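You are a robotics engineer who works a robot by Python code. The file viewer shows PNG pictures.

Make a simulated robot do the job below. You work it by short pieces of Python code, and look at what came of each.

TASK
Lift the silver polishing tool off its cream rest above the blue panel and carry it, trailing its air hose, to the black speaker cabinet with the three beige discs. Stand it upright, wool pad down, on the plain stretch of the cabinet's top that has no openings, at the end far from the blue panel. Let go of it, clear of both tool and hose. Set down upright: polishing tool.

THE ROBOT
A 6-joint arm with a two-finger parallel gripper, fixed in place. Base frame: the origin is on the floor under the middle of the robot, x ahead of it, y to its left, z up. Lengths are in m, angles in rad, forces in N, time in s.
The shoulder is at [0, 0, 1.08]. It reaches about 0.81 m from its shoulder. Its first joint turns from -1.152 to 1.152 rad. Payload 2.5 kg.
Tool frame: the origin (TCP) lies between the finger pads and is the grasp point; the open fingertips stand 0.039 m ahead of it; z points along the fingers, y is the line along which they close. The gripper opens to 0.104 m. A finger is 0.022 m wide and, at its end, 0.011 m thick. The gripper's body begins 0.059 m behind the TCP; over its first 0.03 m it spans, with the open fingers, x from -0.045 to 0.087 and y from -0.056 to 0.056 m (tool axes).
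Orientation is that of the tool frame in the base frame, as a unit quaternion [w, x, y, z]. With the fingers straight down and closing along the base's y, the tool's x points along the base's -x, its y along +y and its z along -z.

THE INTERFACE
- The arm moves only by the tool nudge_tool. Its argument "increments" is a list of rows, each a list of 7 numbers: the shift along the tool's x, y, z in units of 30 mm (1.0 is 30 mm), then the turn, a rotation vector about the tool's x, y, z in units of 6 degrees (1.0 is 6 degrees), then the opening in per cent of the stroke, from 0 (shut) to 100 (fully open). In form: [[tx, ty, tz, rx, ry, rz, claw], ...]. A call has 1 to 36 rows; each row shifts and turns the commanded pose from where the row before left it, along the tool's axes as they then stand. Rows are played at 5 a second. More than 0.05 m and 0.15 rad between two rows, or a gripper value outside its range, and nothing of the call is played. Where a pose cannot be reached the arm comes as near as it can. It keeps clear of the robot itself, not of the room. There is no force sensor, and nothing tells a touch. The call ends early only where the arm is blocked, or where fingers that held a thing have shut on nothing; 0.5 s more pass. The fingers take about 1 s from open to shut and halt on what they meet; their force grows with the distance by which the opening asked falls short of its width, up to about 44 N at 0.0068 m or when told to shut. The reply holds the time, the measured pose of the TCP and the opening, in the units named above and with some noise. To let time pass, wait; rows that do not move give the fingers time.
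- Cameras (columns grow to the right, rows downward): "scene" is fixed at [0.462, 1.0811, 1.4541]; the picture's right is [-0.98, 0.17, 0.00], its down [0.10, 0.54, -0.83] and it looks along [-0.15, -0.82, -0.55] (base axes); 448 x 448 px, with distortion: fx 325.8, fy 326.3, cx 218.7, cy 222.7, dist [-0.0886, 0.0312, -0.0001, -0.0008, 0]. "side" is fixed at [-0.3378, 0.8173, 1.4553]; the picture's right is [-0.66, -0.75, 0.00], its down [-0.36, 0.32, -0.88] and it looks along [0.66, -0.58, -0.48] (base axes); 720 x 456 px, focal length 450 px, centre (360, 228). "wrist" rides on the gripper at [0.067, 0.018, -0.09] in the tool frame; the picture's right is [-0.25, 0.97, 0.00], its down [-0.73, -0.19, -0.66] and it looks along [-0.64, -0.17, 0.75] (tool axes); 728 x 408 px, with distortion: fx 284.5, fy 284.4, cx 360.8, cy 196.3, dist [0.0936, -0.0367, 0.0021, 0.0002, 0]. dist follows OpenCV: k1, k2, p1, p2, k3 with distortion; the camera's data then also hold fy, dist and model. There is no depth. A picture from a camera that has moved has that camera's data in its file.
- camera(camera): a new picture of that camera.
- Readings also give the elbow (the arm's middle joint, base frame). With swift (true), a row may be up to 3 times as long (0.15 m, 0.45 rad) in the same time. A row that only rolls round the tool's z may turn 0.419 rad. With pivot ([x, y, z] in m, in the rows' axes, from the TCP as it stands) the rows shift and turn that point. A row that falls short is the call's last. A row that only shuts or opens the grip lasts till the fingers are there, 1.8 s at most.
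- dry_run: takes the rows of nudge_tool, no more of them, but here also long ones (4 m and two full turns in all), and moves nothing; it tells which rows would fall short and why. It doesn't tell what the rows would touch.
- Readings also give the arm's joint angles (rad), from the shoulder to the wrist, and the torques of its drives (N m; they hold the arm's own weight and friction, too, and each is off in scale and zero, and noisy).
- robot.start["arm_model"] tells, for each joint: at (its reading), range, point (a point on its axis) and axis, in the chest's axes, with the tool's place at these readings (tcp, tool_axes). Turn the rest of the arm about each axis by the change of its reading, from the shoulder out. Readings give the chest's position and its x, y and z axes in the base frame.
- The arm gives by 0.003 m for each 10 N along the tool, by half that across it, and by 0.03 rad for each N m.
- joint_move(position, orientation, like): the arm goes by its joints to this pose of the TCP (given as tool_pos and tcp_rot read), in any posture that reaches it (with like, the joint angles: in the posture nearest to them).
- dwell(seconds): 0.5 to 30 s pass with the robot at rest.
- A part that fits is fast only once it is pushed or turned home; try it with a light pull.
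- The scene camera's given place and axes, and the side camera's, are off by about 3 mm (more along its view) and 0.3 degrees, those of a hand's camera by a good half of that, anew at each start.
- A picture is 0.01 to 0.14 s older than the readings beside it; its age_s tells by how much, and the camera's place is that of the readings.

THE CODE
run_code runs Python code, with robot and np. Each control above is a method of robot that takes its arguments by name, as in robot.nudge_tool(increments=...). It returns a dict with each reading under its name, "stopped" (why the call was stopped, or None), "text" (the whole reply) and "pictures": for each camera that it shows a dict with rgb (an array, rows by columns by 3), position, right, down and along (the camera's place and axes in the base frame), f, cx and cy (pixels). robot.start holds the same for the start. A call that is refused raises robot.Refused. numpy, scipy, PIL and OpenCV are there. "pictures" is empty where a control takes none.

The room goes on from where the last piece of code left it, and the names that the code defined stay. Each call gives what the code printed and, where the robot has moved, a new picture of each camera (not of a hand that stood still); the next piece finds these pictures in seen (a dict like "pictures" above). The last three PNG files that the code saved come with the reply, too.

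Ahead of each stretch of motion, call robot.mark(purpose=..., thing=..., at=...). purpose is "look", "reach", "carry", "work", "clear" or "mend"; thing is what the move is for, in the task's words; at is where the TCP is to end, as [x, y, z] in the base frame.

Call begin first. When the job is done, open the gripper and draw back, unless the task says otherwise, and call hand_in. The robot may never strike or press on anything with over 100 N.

Request:
begin()

```text
The code runs in /workdir/runs/start0.
time_s: 0.0
tool_pos: [0.3292, -0.0155, 1.1627]
tcp_rot: [0.001, 0.0, 1.0, 0.001]
opening: 0.1044
joint angles: [0.049, 0.103, 0.0, 1.695, -0.478, 1.602, -0.524]
joint torques: [-0.76, -7.6, -0.93, -4.21, 0.02, 0.01, 0.0]
elbow: [0.059, -0.002, 1.4056]
chest position: [0.0005, -0.0008, 1.0806]
chest axes: [[1.0, -0.0002, 0.0], [0.0002, 1.0, 0.0], [0.0, 0.0, 1.0]]
at 0 s; pictures: scene, wrist, side
```

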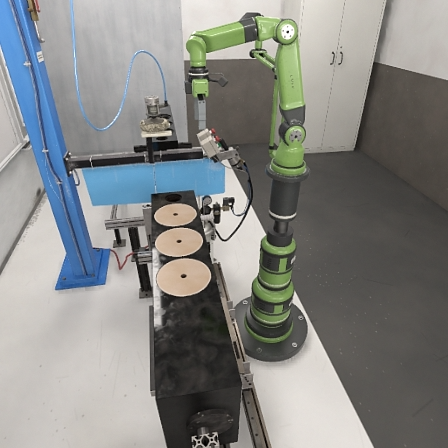

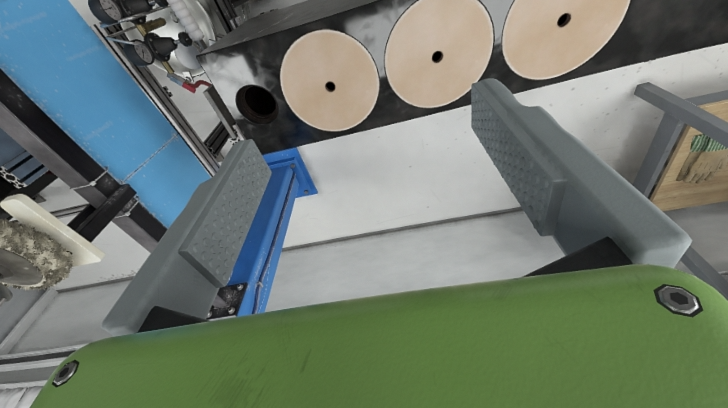

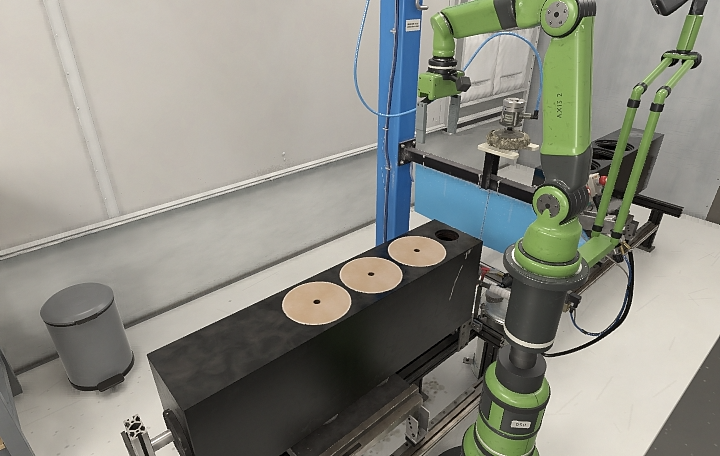

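```python
import numpy as np, cv2
from PIL import Image
S=robot.start
print({k:(v if k not in('pictures',) else None) for k,v in S.items()})
P=S['pictures']
for k,v in P.items(): print(k,{a:b for a,b in v.items() if a!='rgb'})
def crop(p,x0,y0,x1,y1,s,name):
    im=Image.fromarray(p['rgb'][y0:y1,x0:x1]).resize(((x1-x0)*s,(y1-y0)*s),Image.BICUBIC); im.save(name)
crop(P['scene'],110,60,210,180,8,'a.png')
crop(P['side'],450,60,570,200,7,'b.png')
crop(P['scene'],60,0,300,448,3,'c.png')
```

```text
{'stopped': None, 'text': 'time_s: 0.0\ntool_pos: [0.3292, -0.0155, 1.1627]\ntcp_rot: [0.001, 0.0, 1.0, 0.001]\nopening: 0.1044\njoint angles: [0.049, 0.103, 0.0, 1.695, -0.478, 1.602, -0.524]\njoint torques: [-0.76, -7.6, -0.93, -4.21, 0.02, 0.01, 0.0]\nelbow: [0.059, -0.002, 1.4056]\nchest position: [0.0005, -0.0008, 1.0806]\nchest axes: [[1.0, -0.0002, 0.0], [0.0002, 1.0, 0.0], [0.0, 0.0, 1.0]]', 'time_s': 0.0, 'tool_pos': [0.3292, -0.0155, 1.1627], 'tcp_rot': [0.001, 0.0, 1.0, 0.001], 'opening': 0.1044, 'joint angles': [0.049, 0.103, 0.0, 1.695, -0.478, 1.602, -0.524], 'joint torques': [-0.76, -7.6, -0.93, -4.21, 0.02, 0.01, 0.0], 'elbow': [0.059, -0.002, 1.4056], 'chest position': [0.0005, -0.0008, 1.0806], 'chest axes': [[1.0, -0.0002, 0.0], [0.0002, 1.0, 0.0], [0.0, 0.0, 1.0]], 'pictures': None, 'arm_model': {'at': [0.048, 0.10367, 0.0, 1.69454, -0.47735, 1.60274, -0.52377], 'range': [[-1.11701, 1.11701], [-1.46608, 2.05949], [0.0, 0.0], [0.03491, 2.56563], [-2.86234, 2.86234], [-2.86234, 2.86234], [-3.00197, 3.00197]], 'point': [[0.0, 0.0, -0.115], [0.0, 0.0, 0.0], [0.0102, -0.0005, 0.0985], [0.0613, -0.0029, 0.3254], [0.1515, -0.0073, 0.3326], [0.3302, -0.0159, 0.2912], [0.3302, -0.0159, 0.2272]], 'axis': [[0.0, 0.0, -1.0], [0.048, 0.9988, 0.0], [0.0, 0.0, 0.0], [0.048, 0.9988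, 0.0], [0.9732, -0.0468, -0.2254], [0.4341, 0.7491, -0.5003], [0.0009, -0.0007, -1.0]], 'slides': [False, False, False, False, False, False, False], 'tcp': [0.3304, -0.016, 0.0827], 'tool_axes': [[-1.0, 0.0007, -0.0009], [0.0007, 1.0, -0.0007], [0.0009, -0.0007, -1.0]]}}
scene {'position': array([0.462 , 1.0811, 1.4541]), 'right': array([-0.9846,  0.175 ,  0.    ]), 'down': array([ 0.0964,  0.5426, -0.8344]), 'along': array([-0.146 , -0.8215, -0.5511]), 'f': 325.8, 'cx': 218.7, 'cy': 222.7, 'fy': 326.3, 'dist': array([-0.0886,  0.0312, -0.0001, -0.0008,  0.    ]), 'model': 'radial', 'age_s': 0.111}
wrist {'position': array([0.2632, 0.0023, 1.2522]), 'right': array([ 0.2557,  0.9668, -0.0016]), 'down': array([ 0.7284, -0.1916,  0.6578]), 'along': array([ 0.6357, -0.1694, -0.7532]), 'f': 284.5, 'cx': 360.8, 'cy': 196.3, 'fy': 284.4, 'dist': array([ 0.0936, -0.0367,  0.0021,  0.0002,  0.    ]), 'model': 'radial', 'age_s': 0.024}
side {'position': array([-0.3378,  0.8173,  1.4553]), 'right': array([-0.6592, -0.752 ,  0.    ]), 'down': array([-0.3635,  0.3186, -0.8754]), 'along': array([ 0.6583, -0.5771, -0.4833]), 'f': 450.4, 'cx': 360.0, 'cy': 228.0, 'age_s': 0.067}
at 0 s; pictures: a.png, b.png, c.png
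```

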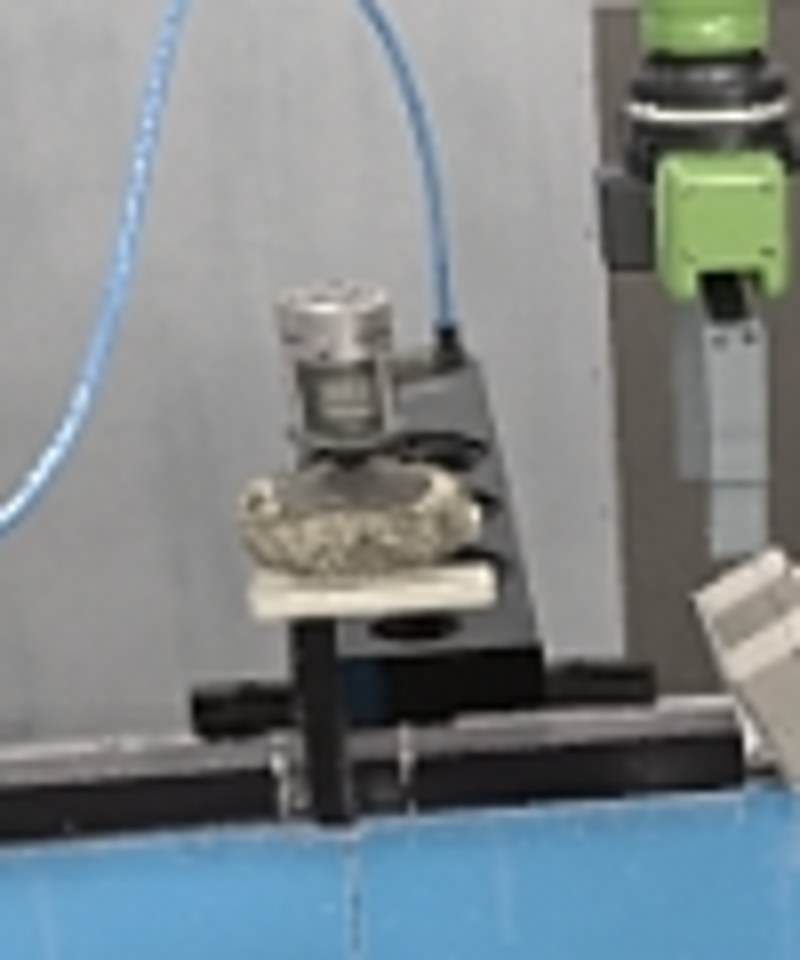

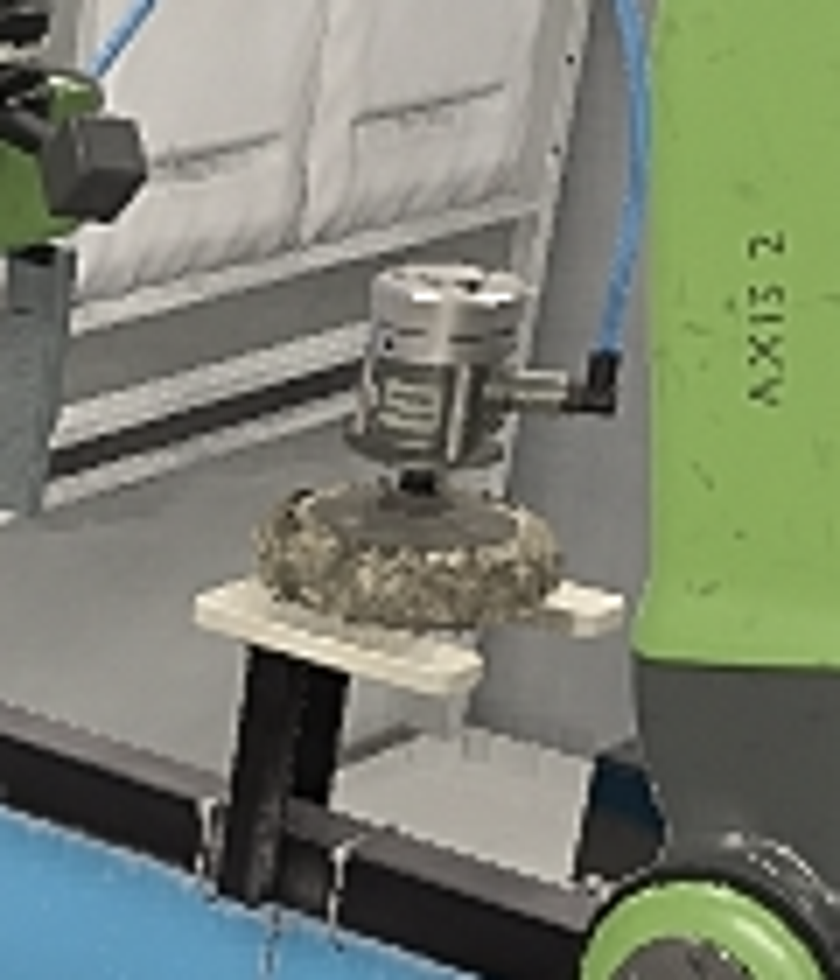

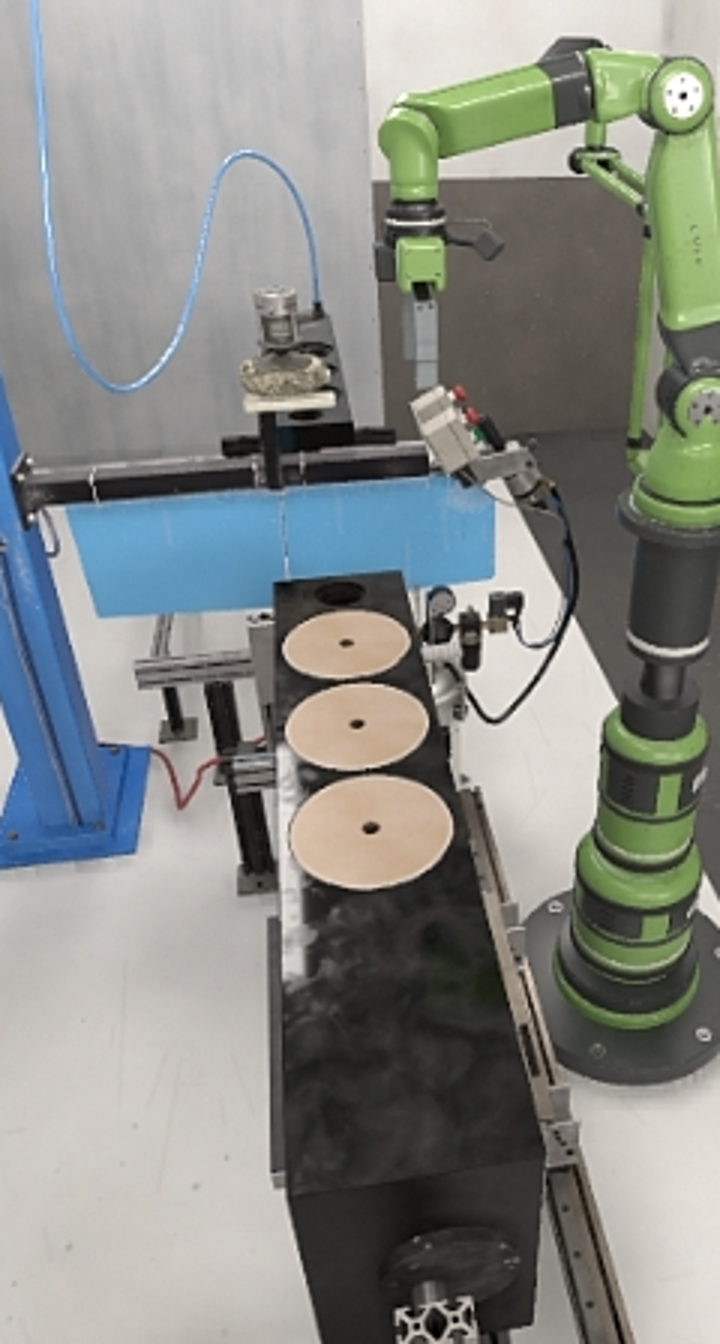

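```python
from scipy.spatial.transform import Rotation as Rot
def K(p): return np.array([[p['f'],0,p['cx']],[0,p.get('fy',p['f']),p['cy']],[0,0,1.]])
def D(p): return np.array(p.get('dist',np.zeros(5)),float)
def ray(p,u,v):
    n=cv2.undistortPoints(np.array([[[u,v]]],float),K(p),D(p))[0,0]
    d=n[0]*p['right']+n[1]*p['down']+p['along']; return np.array(p['position']),d/np.linalg.norm(d)
def proj(p,X):
    X=np.atleast_2d(np.array(X,float))-p['position']
    C=np.stack([X@p['right'],X@p['down'],X@p['along']],1)
    return cv2.projectPoints(C,np.zeros(3),np.zeros(3),K(p),D(p))[0][:,0]
def tri(*obs):
    A=np.zeros((3,3));b=np.zeros(3);rs=[ray(*o) for o in obs]
    for o,d in rs:
        M=np.eye(3)-np.outer(d,d);A+=M;b+=M@o
    X=np.linalg.solve(A,b)
    return X.round(4),[round(float(np.linalg.norm(np.cross(X-o,d))),4) for o,d in rs]
def onz(p,u,v,z):
    o,d=ray(p,u,v); return (o+d*(z-o[2])/d[2]).round(4)
sc,sd,wr=P['scene'],P['side'],P['wrist']
A=lambda x,y:(sc,110+x/8-.5,60+y/8-.5)
B=lambda x,y:(sd,450+x/7-.5,60+y/7-.5)
print('top',tri(A(334,295),B(450,280)))
print('elbow',tri(A(448,360),B(600,400)))
print('hose start',tri(A(446,325),B(605,352)))
print('spindle',tri(A(347,462),B(418,485)))
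print('pad',tri(A(358,520),B(408,560)))
print('rest corners',tri(A(252,585),B(197,600)),tri(A(495,570),B(460,675)))
print('discs',tri((sc,175.2,214),(sd,417,250),(wr,330.5,87)),tri((sc,178.6,241),(sd,371,273.5),(wr,437.5,57)),tri((sc,183.5,275.5),(sd,316.5,302),(wr,564,20)))
crop(sd,130,200,500,456,3,'a.png')
crop(sd,330,0,620,260,4,'b.png')
crop(wr,0,100,260,360,4,'c.png')
```

```text
top (array([ 0.4984, -0.6231,  1.0957]), [0.004, 0.004])
elbow (array([ 0.4307, -0.6652,  1.0425]), [0.0042, 0.0042])
hose start (array([ 0.4303, -0.6604,  1.0664]), [0.0035, 0.0035])
spindle (array([ 0.5009, -0.6288,  0.9906]), [0.0037, 0.0037])
pad (array([ 0.4974, -0.6252,  0.9532]), [0.0042, 0.0042])
rest corners (array([ 0.5642, -0.5409,  0.9374]), [0.0079, 0.0079]) (array([ 0.4135, -0.5457,  0.9361]), [0.0076, 0.0076])
discs (array([ 0.4388, -0.1012,  0.7235]), [0.0026, 0.0033, 0.0012]) (array([0.439 , 0.0913, 0.7227]), [0.0025, 0.0032, 0.0013]) (array([0.4382, 0.2833, 0.7216]), [0.0036, 0.0042, 0.0017])
at 0 s; pictures: a.png, b.png, c.png
```

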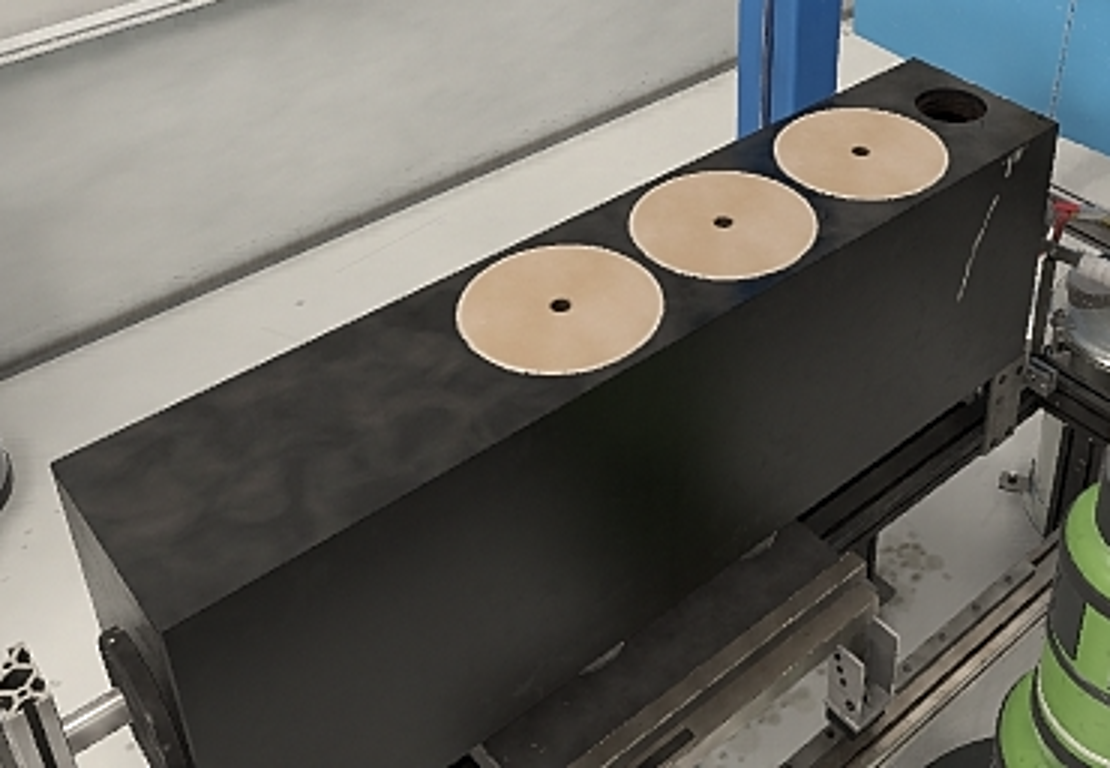

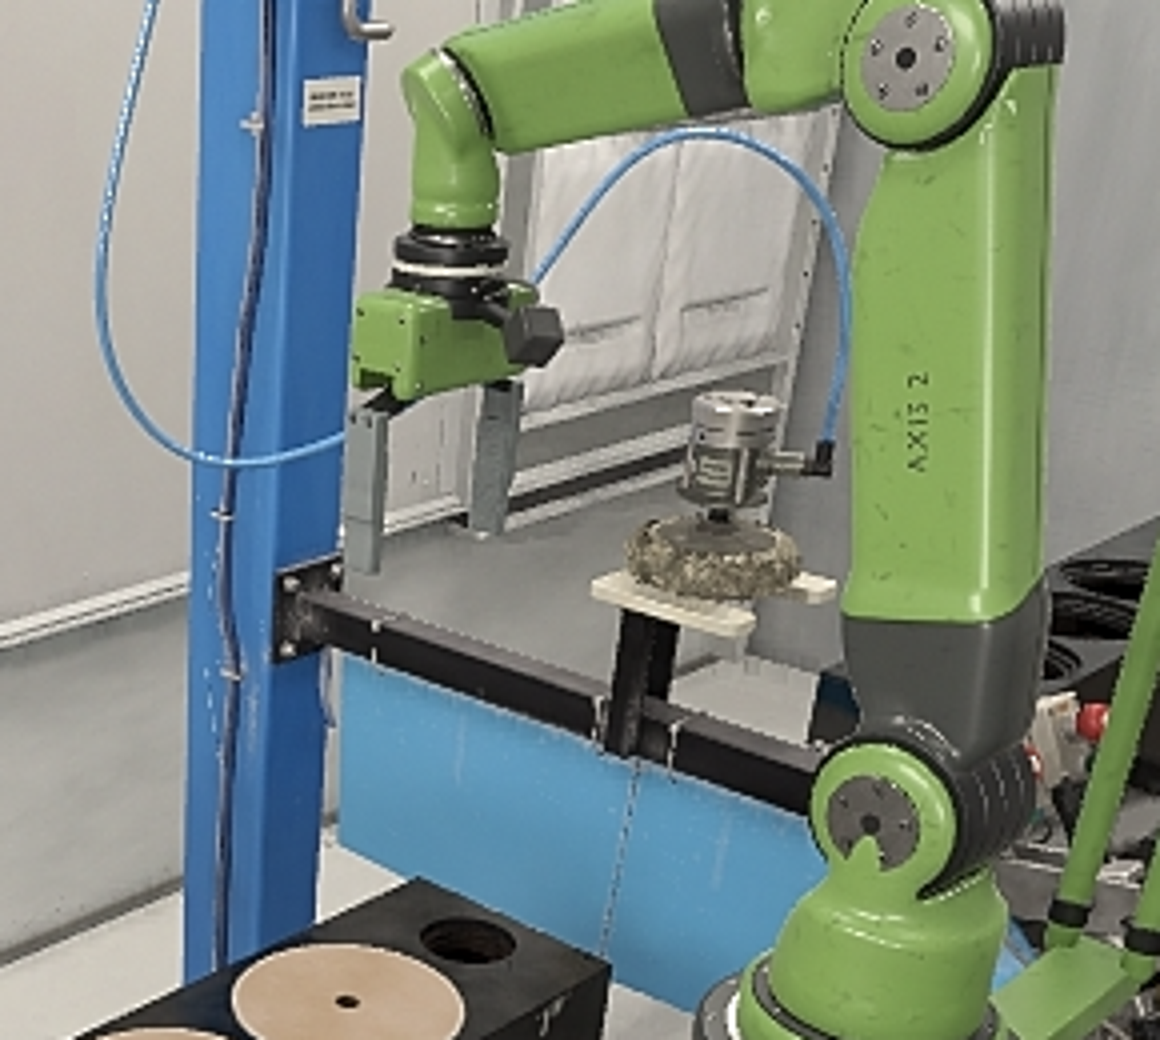

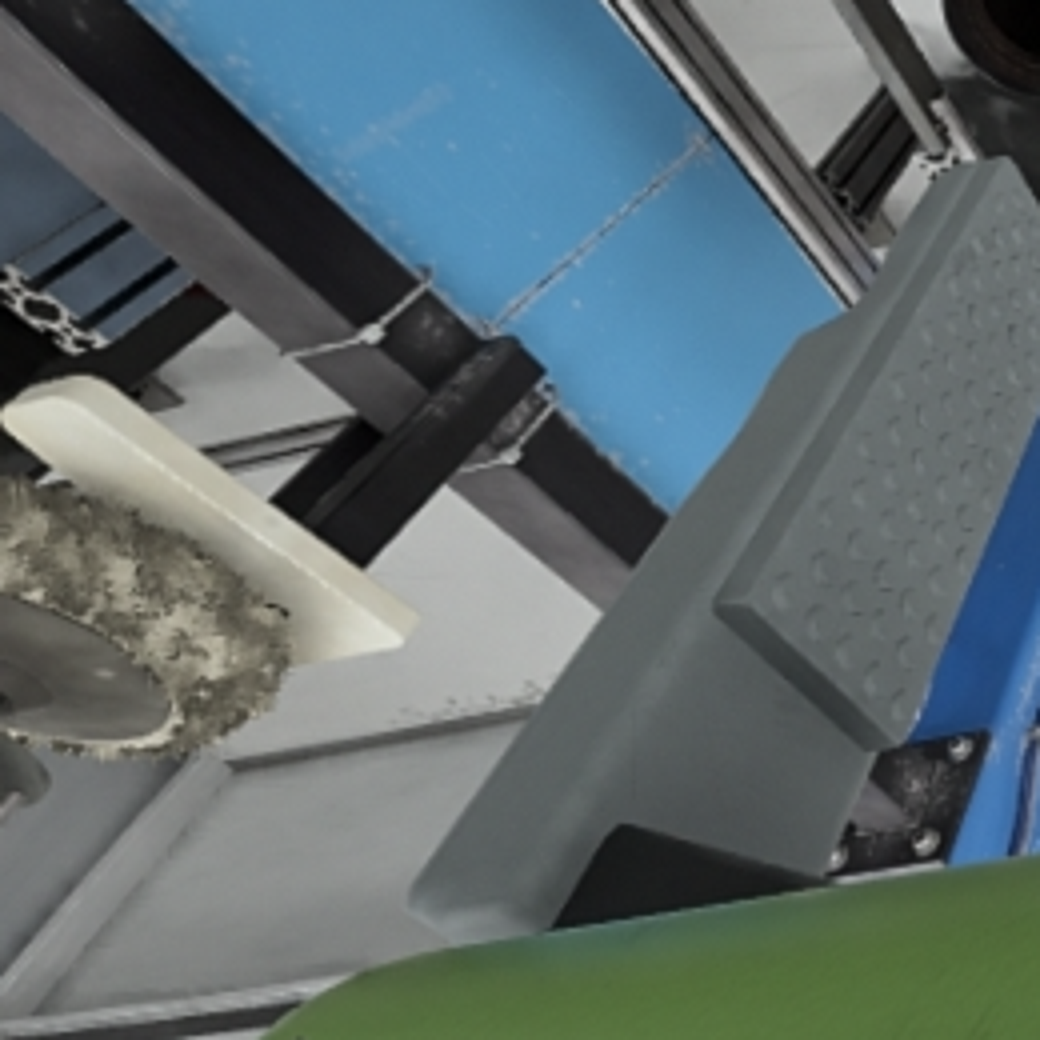

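```python
def avg(cam,n=6):
    ps=[robot.camera(camera=cam)['pictures'][cam] for _ in range(n)]
    p=dict(ps[-1]); p['rgb']=np.mean([q['rgb'].astype(float) for q in ps],0).round().astype(np.uint8)
    for k in ('position','right','down','along'): p[k]=np.mean([q[k] for q in ps],0)
    return p
sc,sd,wr=avg('scene',4),avg('side',4),avg('wrist',3)
def gcrop(p,x0,y0,x1,y1,s,name,step=10,pts=None,gamma=1.0):
    im=cv2.resize(p['rgb'][y0:y1,x0:x1],None,fx=s,fy=s,interpolation=cv2.INTER_CUBIC)
    im=(255*(im/255.)**gamma).astype(np.uint8).copy()
    for x in range((x0//step+1)*step,x1,step):
        X=int((x-x0+.5)*s); cv2.line(im,(X,0),(X,8),(255,0,0),1); cv2.putText(im,str(x),(X-12,20),0,.4,(255,0,0),1)
    for y in range((y0//step+1)*step,y1,step):
        Y=int((y-y0+.5)*s); cv2.line(im,(0,Y),(8,Y),(255,0,0),1); cv2.putText(im,str(y),(10,Y+4),0,.4,(255,0,0),1)
    if pts is not None:
        for u,v in proj(p,pts):
            if abs(u)<5e3 and abs(v)<5e3: cv2.circle(im,(int((u-x0+.5)*s),int((v-y0+.5)*s)),1,(255,0,255),-1)
    Image.fromarray(im).save(name)
gcrop(sc,130,85,185,145,16,'a.png',5)
gcrop(sd,470,88,550,168,12,'b.png',5)
gcrop(wr,0,0,728,408,2,'c.png',50)
print(wr['position'],wr['along'])
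```

```text
[0.2632 0.0023 1.2522] [ 0.6357 -0.1694 -0.7532]
at 0 s; pictures: a.png, b.png, c.png
```

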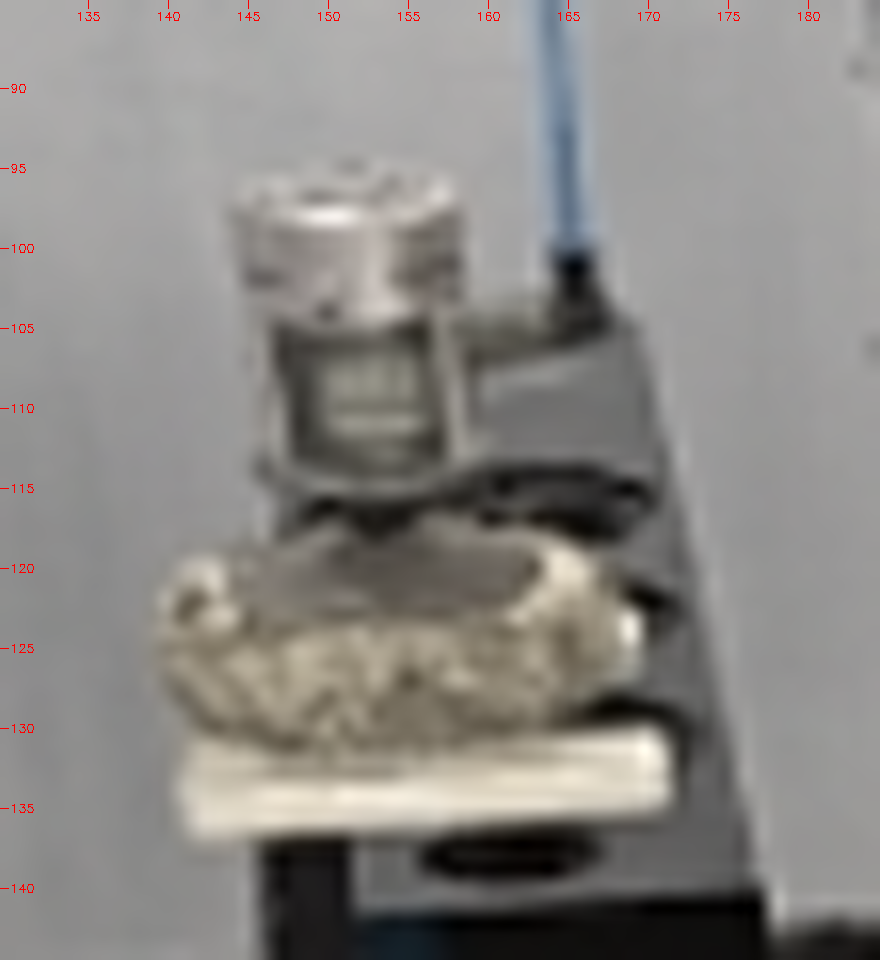

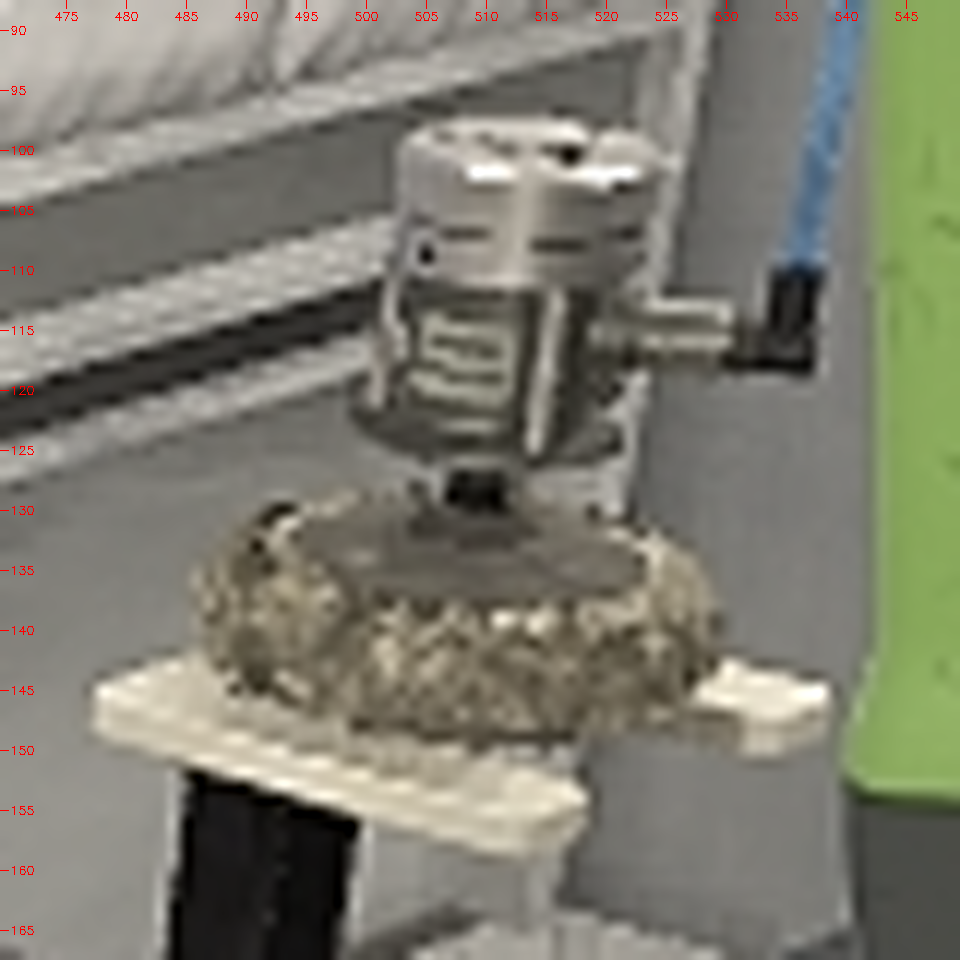

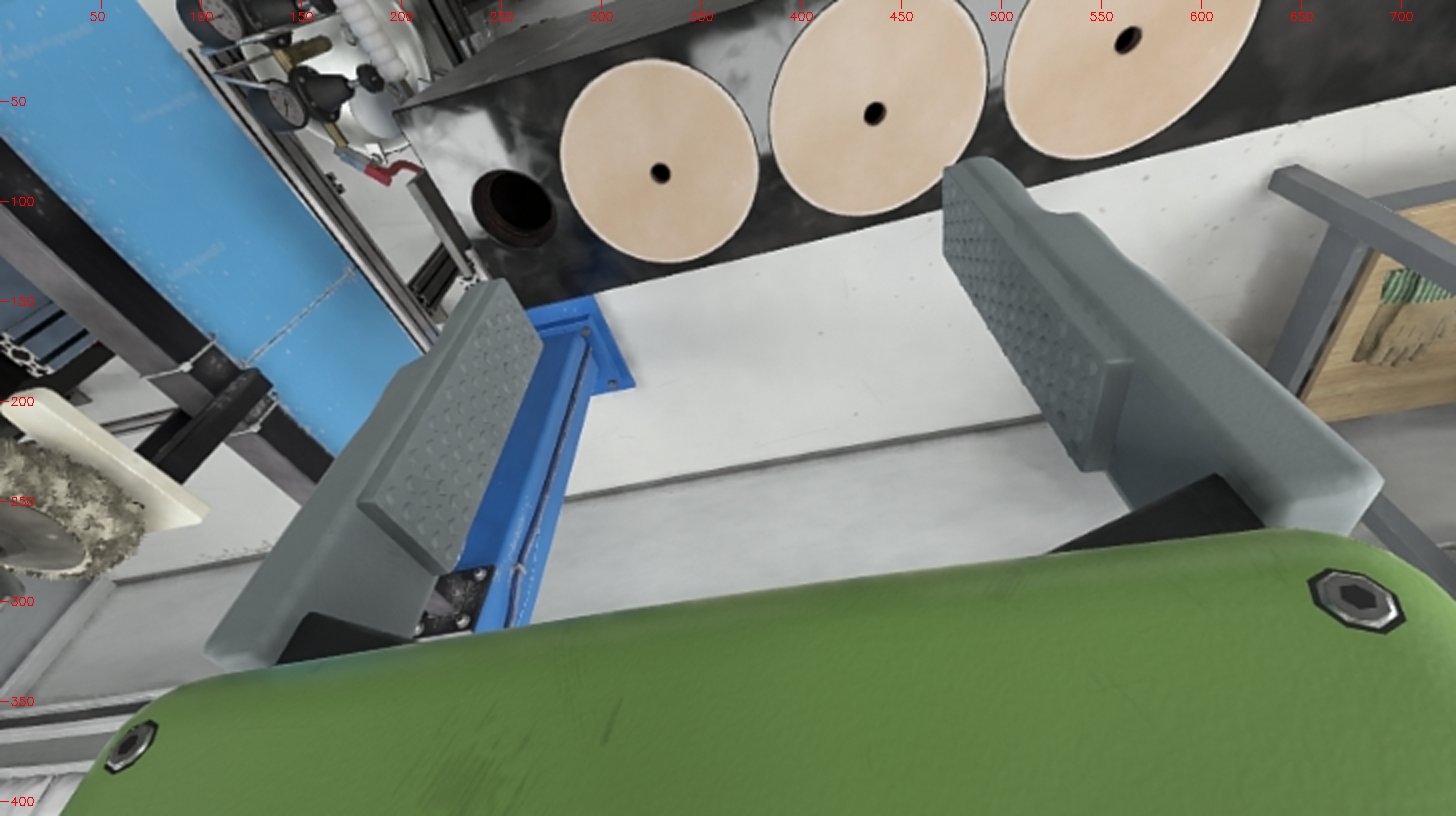

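```python
def Rq(q): return Rot.from_quat([q[1],q[2],q[3],q[0]]).as_matrix()
R0=Rq(S['tcp_rot']);p0=np.array(S['tool_pos'])
def ontooly(u,v,y):
    o,d=ray(wr,u,v);o=R0.T@(o-p0);d=R0.T@d
    return (o+d*(y-o[1])/d[1]).round(4)
for u,v in [(503,280),(543,345),(448,572),(373,503)]: print(ontooly(u/2-.5,v/2-.5,-.0522))
for u,v in [(944,168),(944,255),(1083,470),(1108,360)]: print(ontooly(u/2-.5,v/2-.5,.0522))
gcrop(sc,55,130,235,310,6,'a.png',10,gamma=.7)
gcrop(sd,290,120,540,330,5,'b.png',10,gamma=.7)
gcrop(wr,0,30,350,330,4,'c.png',10,gamma=.7)
```

```text
[ 0.0108 -0.0522  0.0339]
[-0.0097 -0.0522  0.0345]
[-0.0098 -0.0522 -0.0329]
[ 0.0104 -0.0522 -0.0331]
[0.0092 0.0522 0.0382]
[-0.012   0.0522  0.0381]
[-0.0104  0.0522 -0.0318]
[ 0.0109  0.0522 -0.0322]
at 0 s; pictures: a.png, b.png, c.png
```

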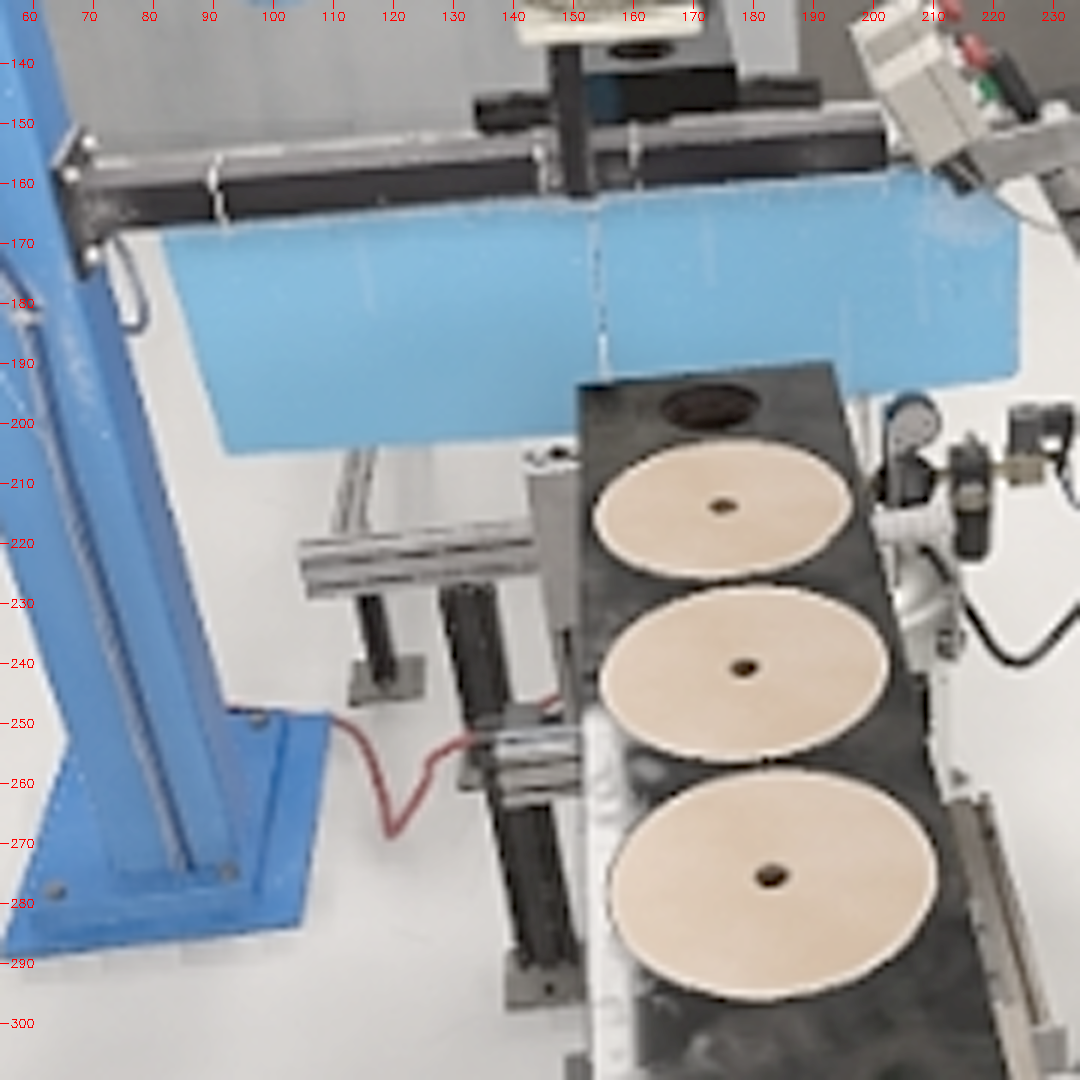

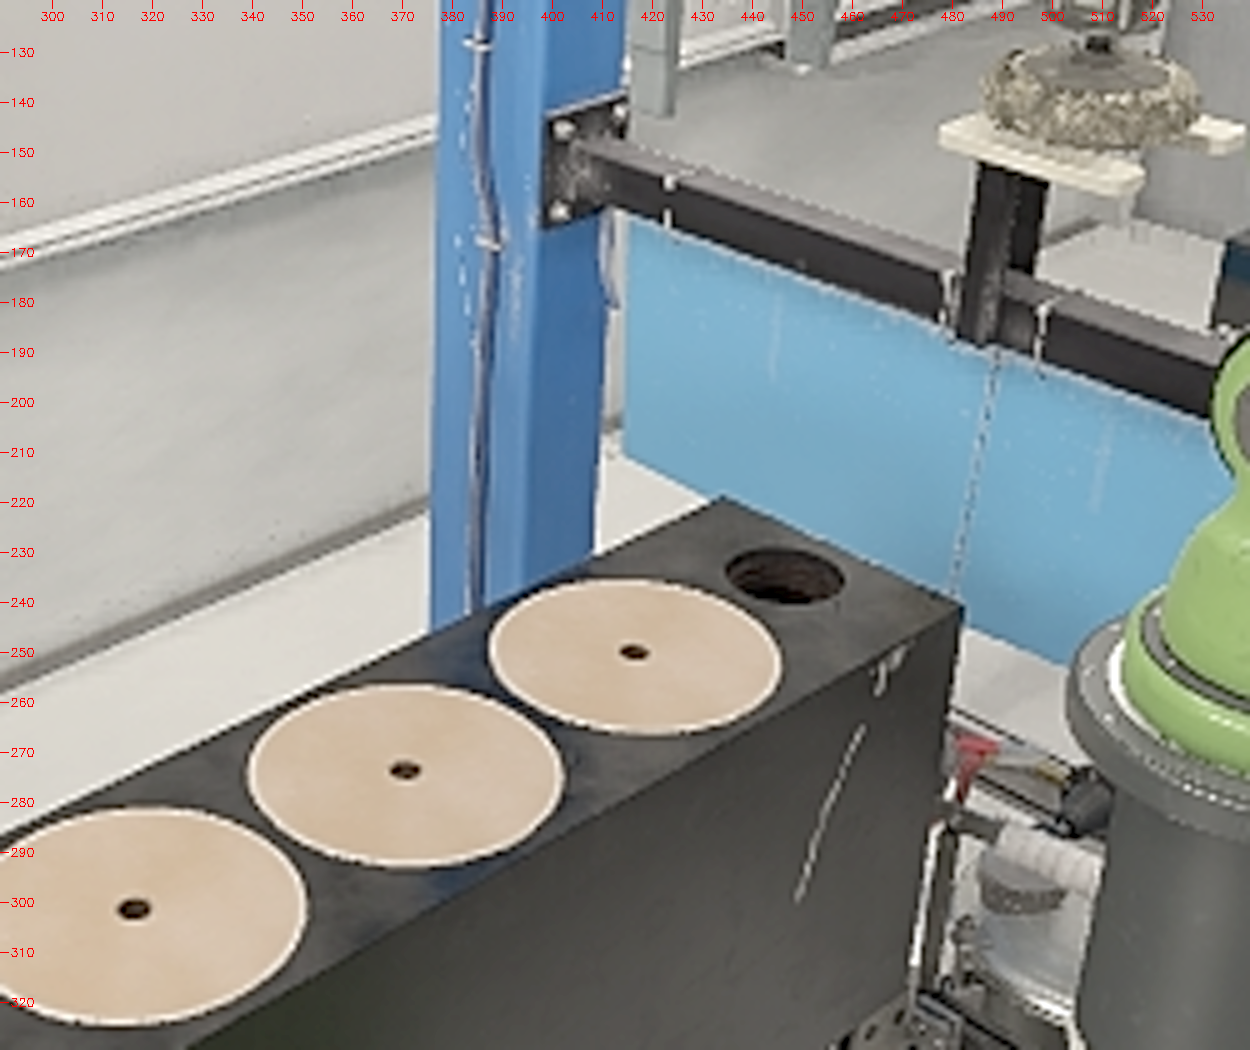

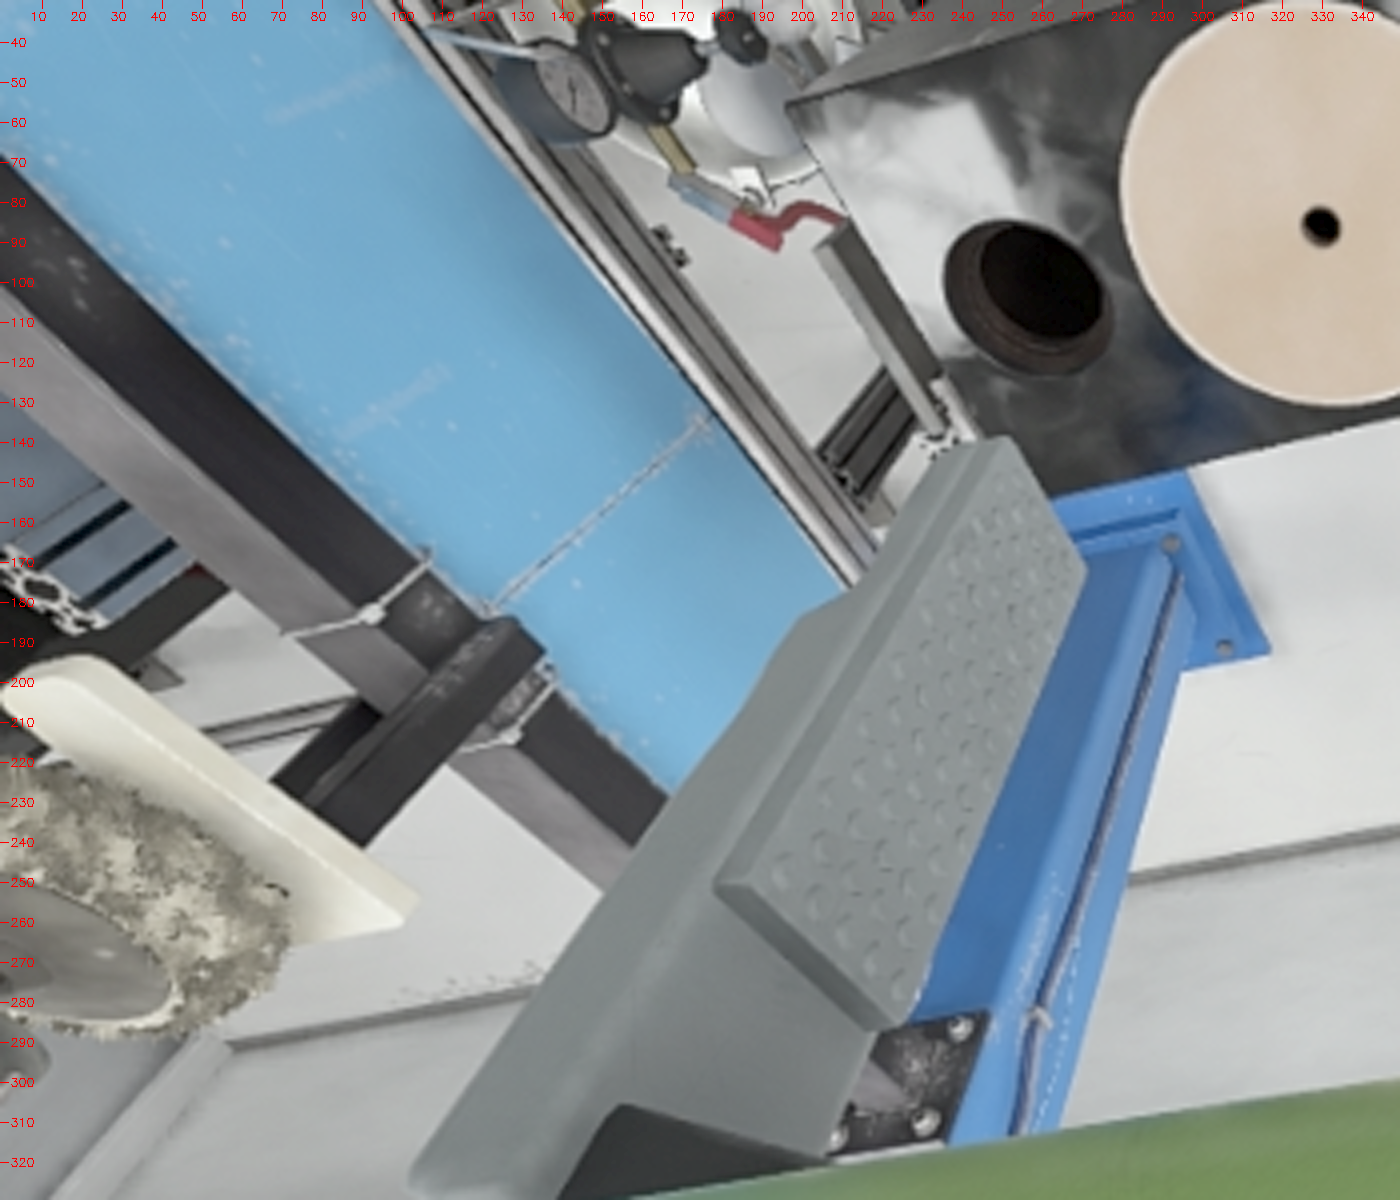

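```python
from scipy.optimize import least_squares
a=lambda x,y:('sc',55+x/6-.5,130+y/6-.5)
b=lambda x,y:('sd',290+x/5-.5,120+y/5-.5)
c=lambda x,y:('wr',x/4-.5,30+y/4-.5)
a2=lambda x,y:('sc',130+x/16-.5,85+y/16-.5)
b2=lambda x,y:('sd',470+x/12-.5,88+y/12-.5)
obs={'d1':[a(723,506),b(634,652),c(1321,226)],
'd2':[a(744,668),b(405,771),('wr',437,56.2)],
'd3':[a(771,876),b(134,909),('wr',563.5,19.3)],
'cabFR':[a(832,362),b(963,606),c(786,104)],
'cabFL':[a(578,385),b(723,495)],
'hole':[a(711,406),b(785,576),c(1029,298)],
'cabNL':[('sc',60+289/3-.5,1195/3-.5),('sd',130+51/3-.5,200+465/3-.5)],
'cabNR':[('sc',60+543/3-.5,1157/3-.5),('sd',130+164/3-.5,200+633/3-.5)],
'bolt1':[a(72,174),b(563,128),c(925,1122)],
'bolt2':[a(92,256),b(560,212),c(961,1026)],
'bolt3':[a(89,143),b(620,111),c(836,1137)],
'tie1':[a(634,148),b(1043,311),c(372,613)],
'seam':[a(594,203),b(996,353),c(490,608)],
'clip':[a(25,317),b(488,243),c(1040,1016)],
'fb1':[a(228,872),c(1171,543)],'fb2':[a(55,891),c(1224,648)],
'panelBL':[a(226,456),b(623,456)],
'top':[a2(342,192),b2(533,148)],
'hose0':[a2(571,248),b2(798,268)],
'dot':[a2(328,309),b2(427,254)],
'spindle':[a2(378,525),b2(474,497)],
}
cams={'sc':sc,'sd':sd,'wr':wr}
def adj(p,x):
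    q=dict(p);R=Rot.from_rotvec(x[3:]).as_matrix();q['position']=p['position']+x[:3]
    for k in('right','down','along'): q[k]=R@p[k]
    return q
names=list(obs);X0=np.array([tri(*[(cams[o[0]],o[1],o[2]) for o in obs[n]])[0] for n in names])
sig=np.r_[[.003]*3,[.004]*3,[.003]*3,[.004]*3,[.002]*3,[.003]*3]
def res(x):
    cs={k:adj(cams[k],x[6*i:6*i+6]) for i,k in enumerate(cams)}
    r=list(x[:18]/sig)
    for n,X in zip(names,x[18:].reshape(-1,3)):
        for k,u,v in obs[n]: r+=list((proj(cs[k],X)[0]-[u,v])/.4)
    return np.array(r)
f=least_squares(res,np.r_[np.zeros(18),X0.ravel()],loss='soft_l1',x_scale=.003)
print(f.x[:18].reshape(3,6).round(4),np.abs(f.fun).max(),f.fun.std())
for n,X in zip(names,f.x[18:].reshape(-1,3)): print(n,X.round(4))
xsc,xsd,xwr=f.x[:6],f.x[6:12],f.x[12:18]
SC,SD,WR=adj(sc,xsc),adj(sd,xsd),adj(wr,xwr)
```

```text
[[-0.0009 -0.0008 -0.0017  0.0025 -0.0026 -0.0024]
 [-0.001   0.0008  0.0005 -0.0007  0.0001 -0.0048]
 [ 0.0008 -0.      0.0005  0.0004  0.001   0.0023]] 1.8855498417748606 0.3843351560465487
d1 [ 0.4376 -0.103   0.7209]
d2 [0.4378 0.0904 0.7203]
d3 [0.4377 0.2821 0.7204]
cabFR [ 0.3365 -0.3057  0.7196]
cabFL [ 0.5384 -0.3067  0.72  ]
hole [ 0.4361 -0.2487  0.7208]
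cabNL [0.5355 0.6808 0.7218]
cabNR [0.3383 0.6786 0.7159]
bolt1 [ 0.955  -0.573   0.8248]
bolt2 [ 0.9562 -0.5743  0.747 ]
bolt3 [ 0.9551 -0.6448  0.8249]
tie1 [ 0.4798 -0.5911  0.7997]
seam [ 0.5172 -0.5976  0.7487]
clip [ 1.0195 -0.5519  0.7048]
fb1 [ 0.982  -0.5467  0.0561]
fb2 [ 1.1611 -0.5478  0.0559]
panelBL [ 0.8934 -0.6085  0.5173]
top [ 0.4969 -0.6388  1.0892]
hose0 [ 0.4266 -0.6726  1.0616]
dot [ 0.5041 -0.6024  1.0628]
spindle [ 0.4964 -0.6368  0.9859]
at 0 s; pictures: none, as the robot has not moved
```

```python
T=np.array([.4968,-.638])
def circ(c,r,z,n=40): t=np.linspace(0,2*np.pi,n,endpoint=False);return np.c_[c[0]+r*np.cos(t),c[1]+r*np.sin(t),np.full(n,z)]
pts=np.vstack([circ(T,.035,1.089),circ(T,.035,1.055),circ(T,.036,1.003),circ(T,.072,.95),circ(T,.06,.925)])
gcrop(SC,130,85,185,145,16,'a.png',5,pts)
gcrop(SD,470,88,550,168,12,'b.png',5,pts)
gcrop(WR,0,180,130,320,7,'c.png',10,pts)
C={'sc':SC,'sd':SD,'wr':WR}
t3=lambda *o: tri(*[(C[k],u,v) for k,u,v in o])
print('rest top corner',t3(a2(178,775),b2(93,692),c(402,922)))
print('elbow',t3(a2(580,322),b2(790,348)))
print('ctrl box', proj(SD,[ray(SC,206,128)[0]+ray(SC,206,128)[1]*t for t in (1.7,1.8,1.9)]),[ray(SC,206,128)[0]+ray(SC,206,128)[1]*t for t in (1.7,1.8,1.9)])
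M=S['arm_model'];chest=np.array([0,0,1.08])
idx=[0,1,3,4,5,6]
AT=np.array(M['at'])[idx];PT=np.array(M['point'])[idx];AX=np.array(M['axis'])[idx];AX/=np.linalg.norm(AX,axis=1)[:,None];RG=np.array(M['range'])[idx]
def fk(q,full=False):
    R=np.eye(3);t=np.zeros(3);js=[]
    for i in range(6):
        js.append(R@PT[i]+t+chest)
        Ri=Rot.from_rotvec(AX[i]*(q[i]-AT[i])).as_matrix()
        t=R@(PT[i]-Ri@PT[i])+t;R=R@Ri
    p=R@np.array(M['tcp'])+t+chest;Rt=R@np.array(M['tool_axes']).T
    return (p,Rt,js) if full else (p,Rt)
def ik(p,R,q0):
    def r(q):
        a,b=fk(q);return np.r_[(a-p)*5,Rot.from_matrix(R.T@b).as_rotvec()]
    f=least_squares(r,np.clip(q0,RG[:,0]+1e-4,RG[:,1]-1e-4),bounds=(RG[:,0],RG[:,1]))
    return f.x,np.linalg.norm(f.fun)
def ori(az,pit,up=True):
    az,pit=np.radians([az,pit]);z=np.array([np.cos(az)*np.cos(pit),np.sin(az)*np.cos(pit),-np.sin(pit)])
    y=np.array([-np.sin(az),np.cos(az),0])*(-1 if up else 1)
    return np.c_[np.cross(y,z),y,z]
for up in (False,True):
  for az in (-52,-45,-60):
    for pit in (0,10,20):
      R=ori(az,pit,up);p=np.r_[T,1.072]-R[:,2]*.015
      out=[]
      for q4 in(-2,0,2):
        for q5 in(-.5,.5):
          for q6 in (-2.5,0,2.5):
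            q,e=ik(p,R,[.9,1.2,.6,q4,q5,q6])
            if e<1e-3 and not any(np.allclose(q,o,atol=.05) for o in out): out.append(q.round(2))
      print(up,az,pit,out)
```

```text
rest top corner (array([ 0.5635, -0.5514,  0.9308]), [0.0044, 0.0031, 0.0013])
elbow (array([ 0.4258, -0.6752,  1.0379]), [0.0004, 0.0004])
ctrl box [[560.43181079 166.03458827]
 [576.57506503 168.77114799]
 [591.43516891 171.29019162]] [array([ 0.23758704, -0.52732473,  0.94688555]), array([ 0.22443644, -0.62189175,  0.91715107]), array([ 0.21128585, -0.71645878,  0.8874166 ])]
False -52 0 [array([ 0.91,  1.28,  0.67,  0.11, -0.44,  0.12])]
False -52 10 [array([ 0.91,  1.25,  0.61,  0.01, -0.12,  0.05])]
False -52 20 [array([ 0.91,  1.37,  0.2 , -0.1 ,  0.41, -0.11])]
False -45 0 [array([ 0.96,  1.3 ,  0.63, -0.34, -0.46,  0.54]), array([ 0.96,  1.3 ,  0.63,  2.57,  0.46, -2.84])]
False -45 10 [array([ 0.96,  1.26,  0.57, -1.06, -0.22,  1.13]), array([ 0.96,  1.26,  0.57,  1.97,  0.22, -2.12])]
False -45 20 []
False -60 0 [array([ 0.86,  1.3 ,  0.62,  0.62, -0.47, -0.35]), array([ 0.86,  1.3 ,  0.62, -2.76,  0.47,  2.55])]
False -60 10 [array([ 0.86,  1.27,  0.56, -2.02,  0.23,  1.94]), array([ 0.86,  1.27,  0.56,  1.24, -0.23, -1.09])]
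False -60 20 []
True -52 0 []
True -52 10 []
True -52 20 []
True -45 0 [array([ 0.96,  1.3 ,  0.63, -0.34, -0.46, -2.6 ]), array([0.96, 1.3 , 0.63, 2.57, 0.46, 0.31])]
True -45 10 [array([ 0.96,  1.26,  0.57, -1.06, -0.21, -2.01]), array([0.96, 1.26, 0.57, 1.97, 0.22, 1.03])]
True -45 20 []
True -60 0 [array([ 0.86,  1.3 ,  0.62, -2.76,  0.47, -0.59]), array([ 0.86,  1.3 ,  0.62,  0.62, -0.47,  2.79])]
True -60 10 [array([ 0.86,  1.27,  0.56, -2.01,  0.23, -1.21]), array([ 0.86,  1.27,  0.56,  1.25, -0.23,  2.05])]
True -60 20 []
at 0 s; pictures: a.png, b.png, c.png
```

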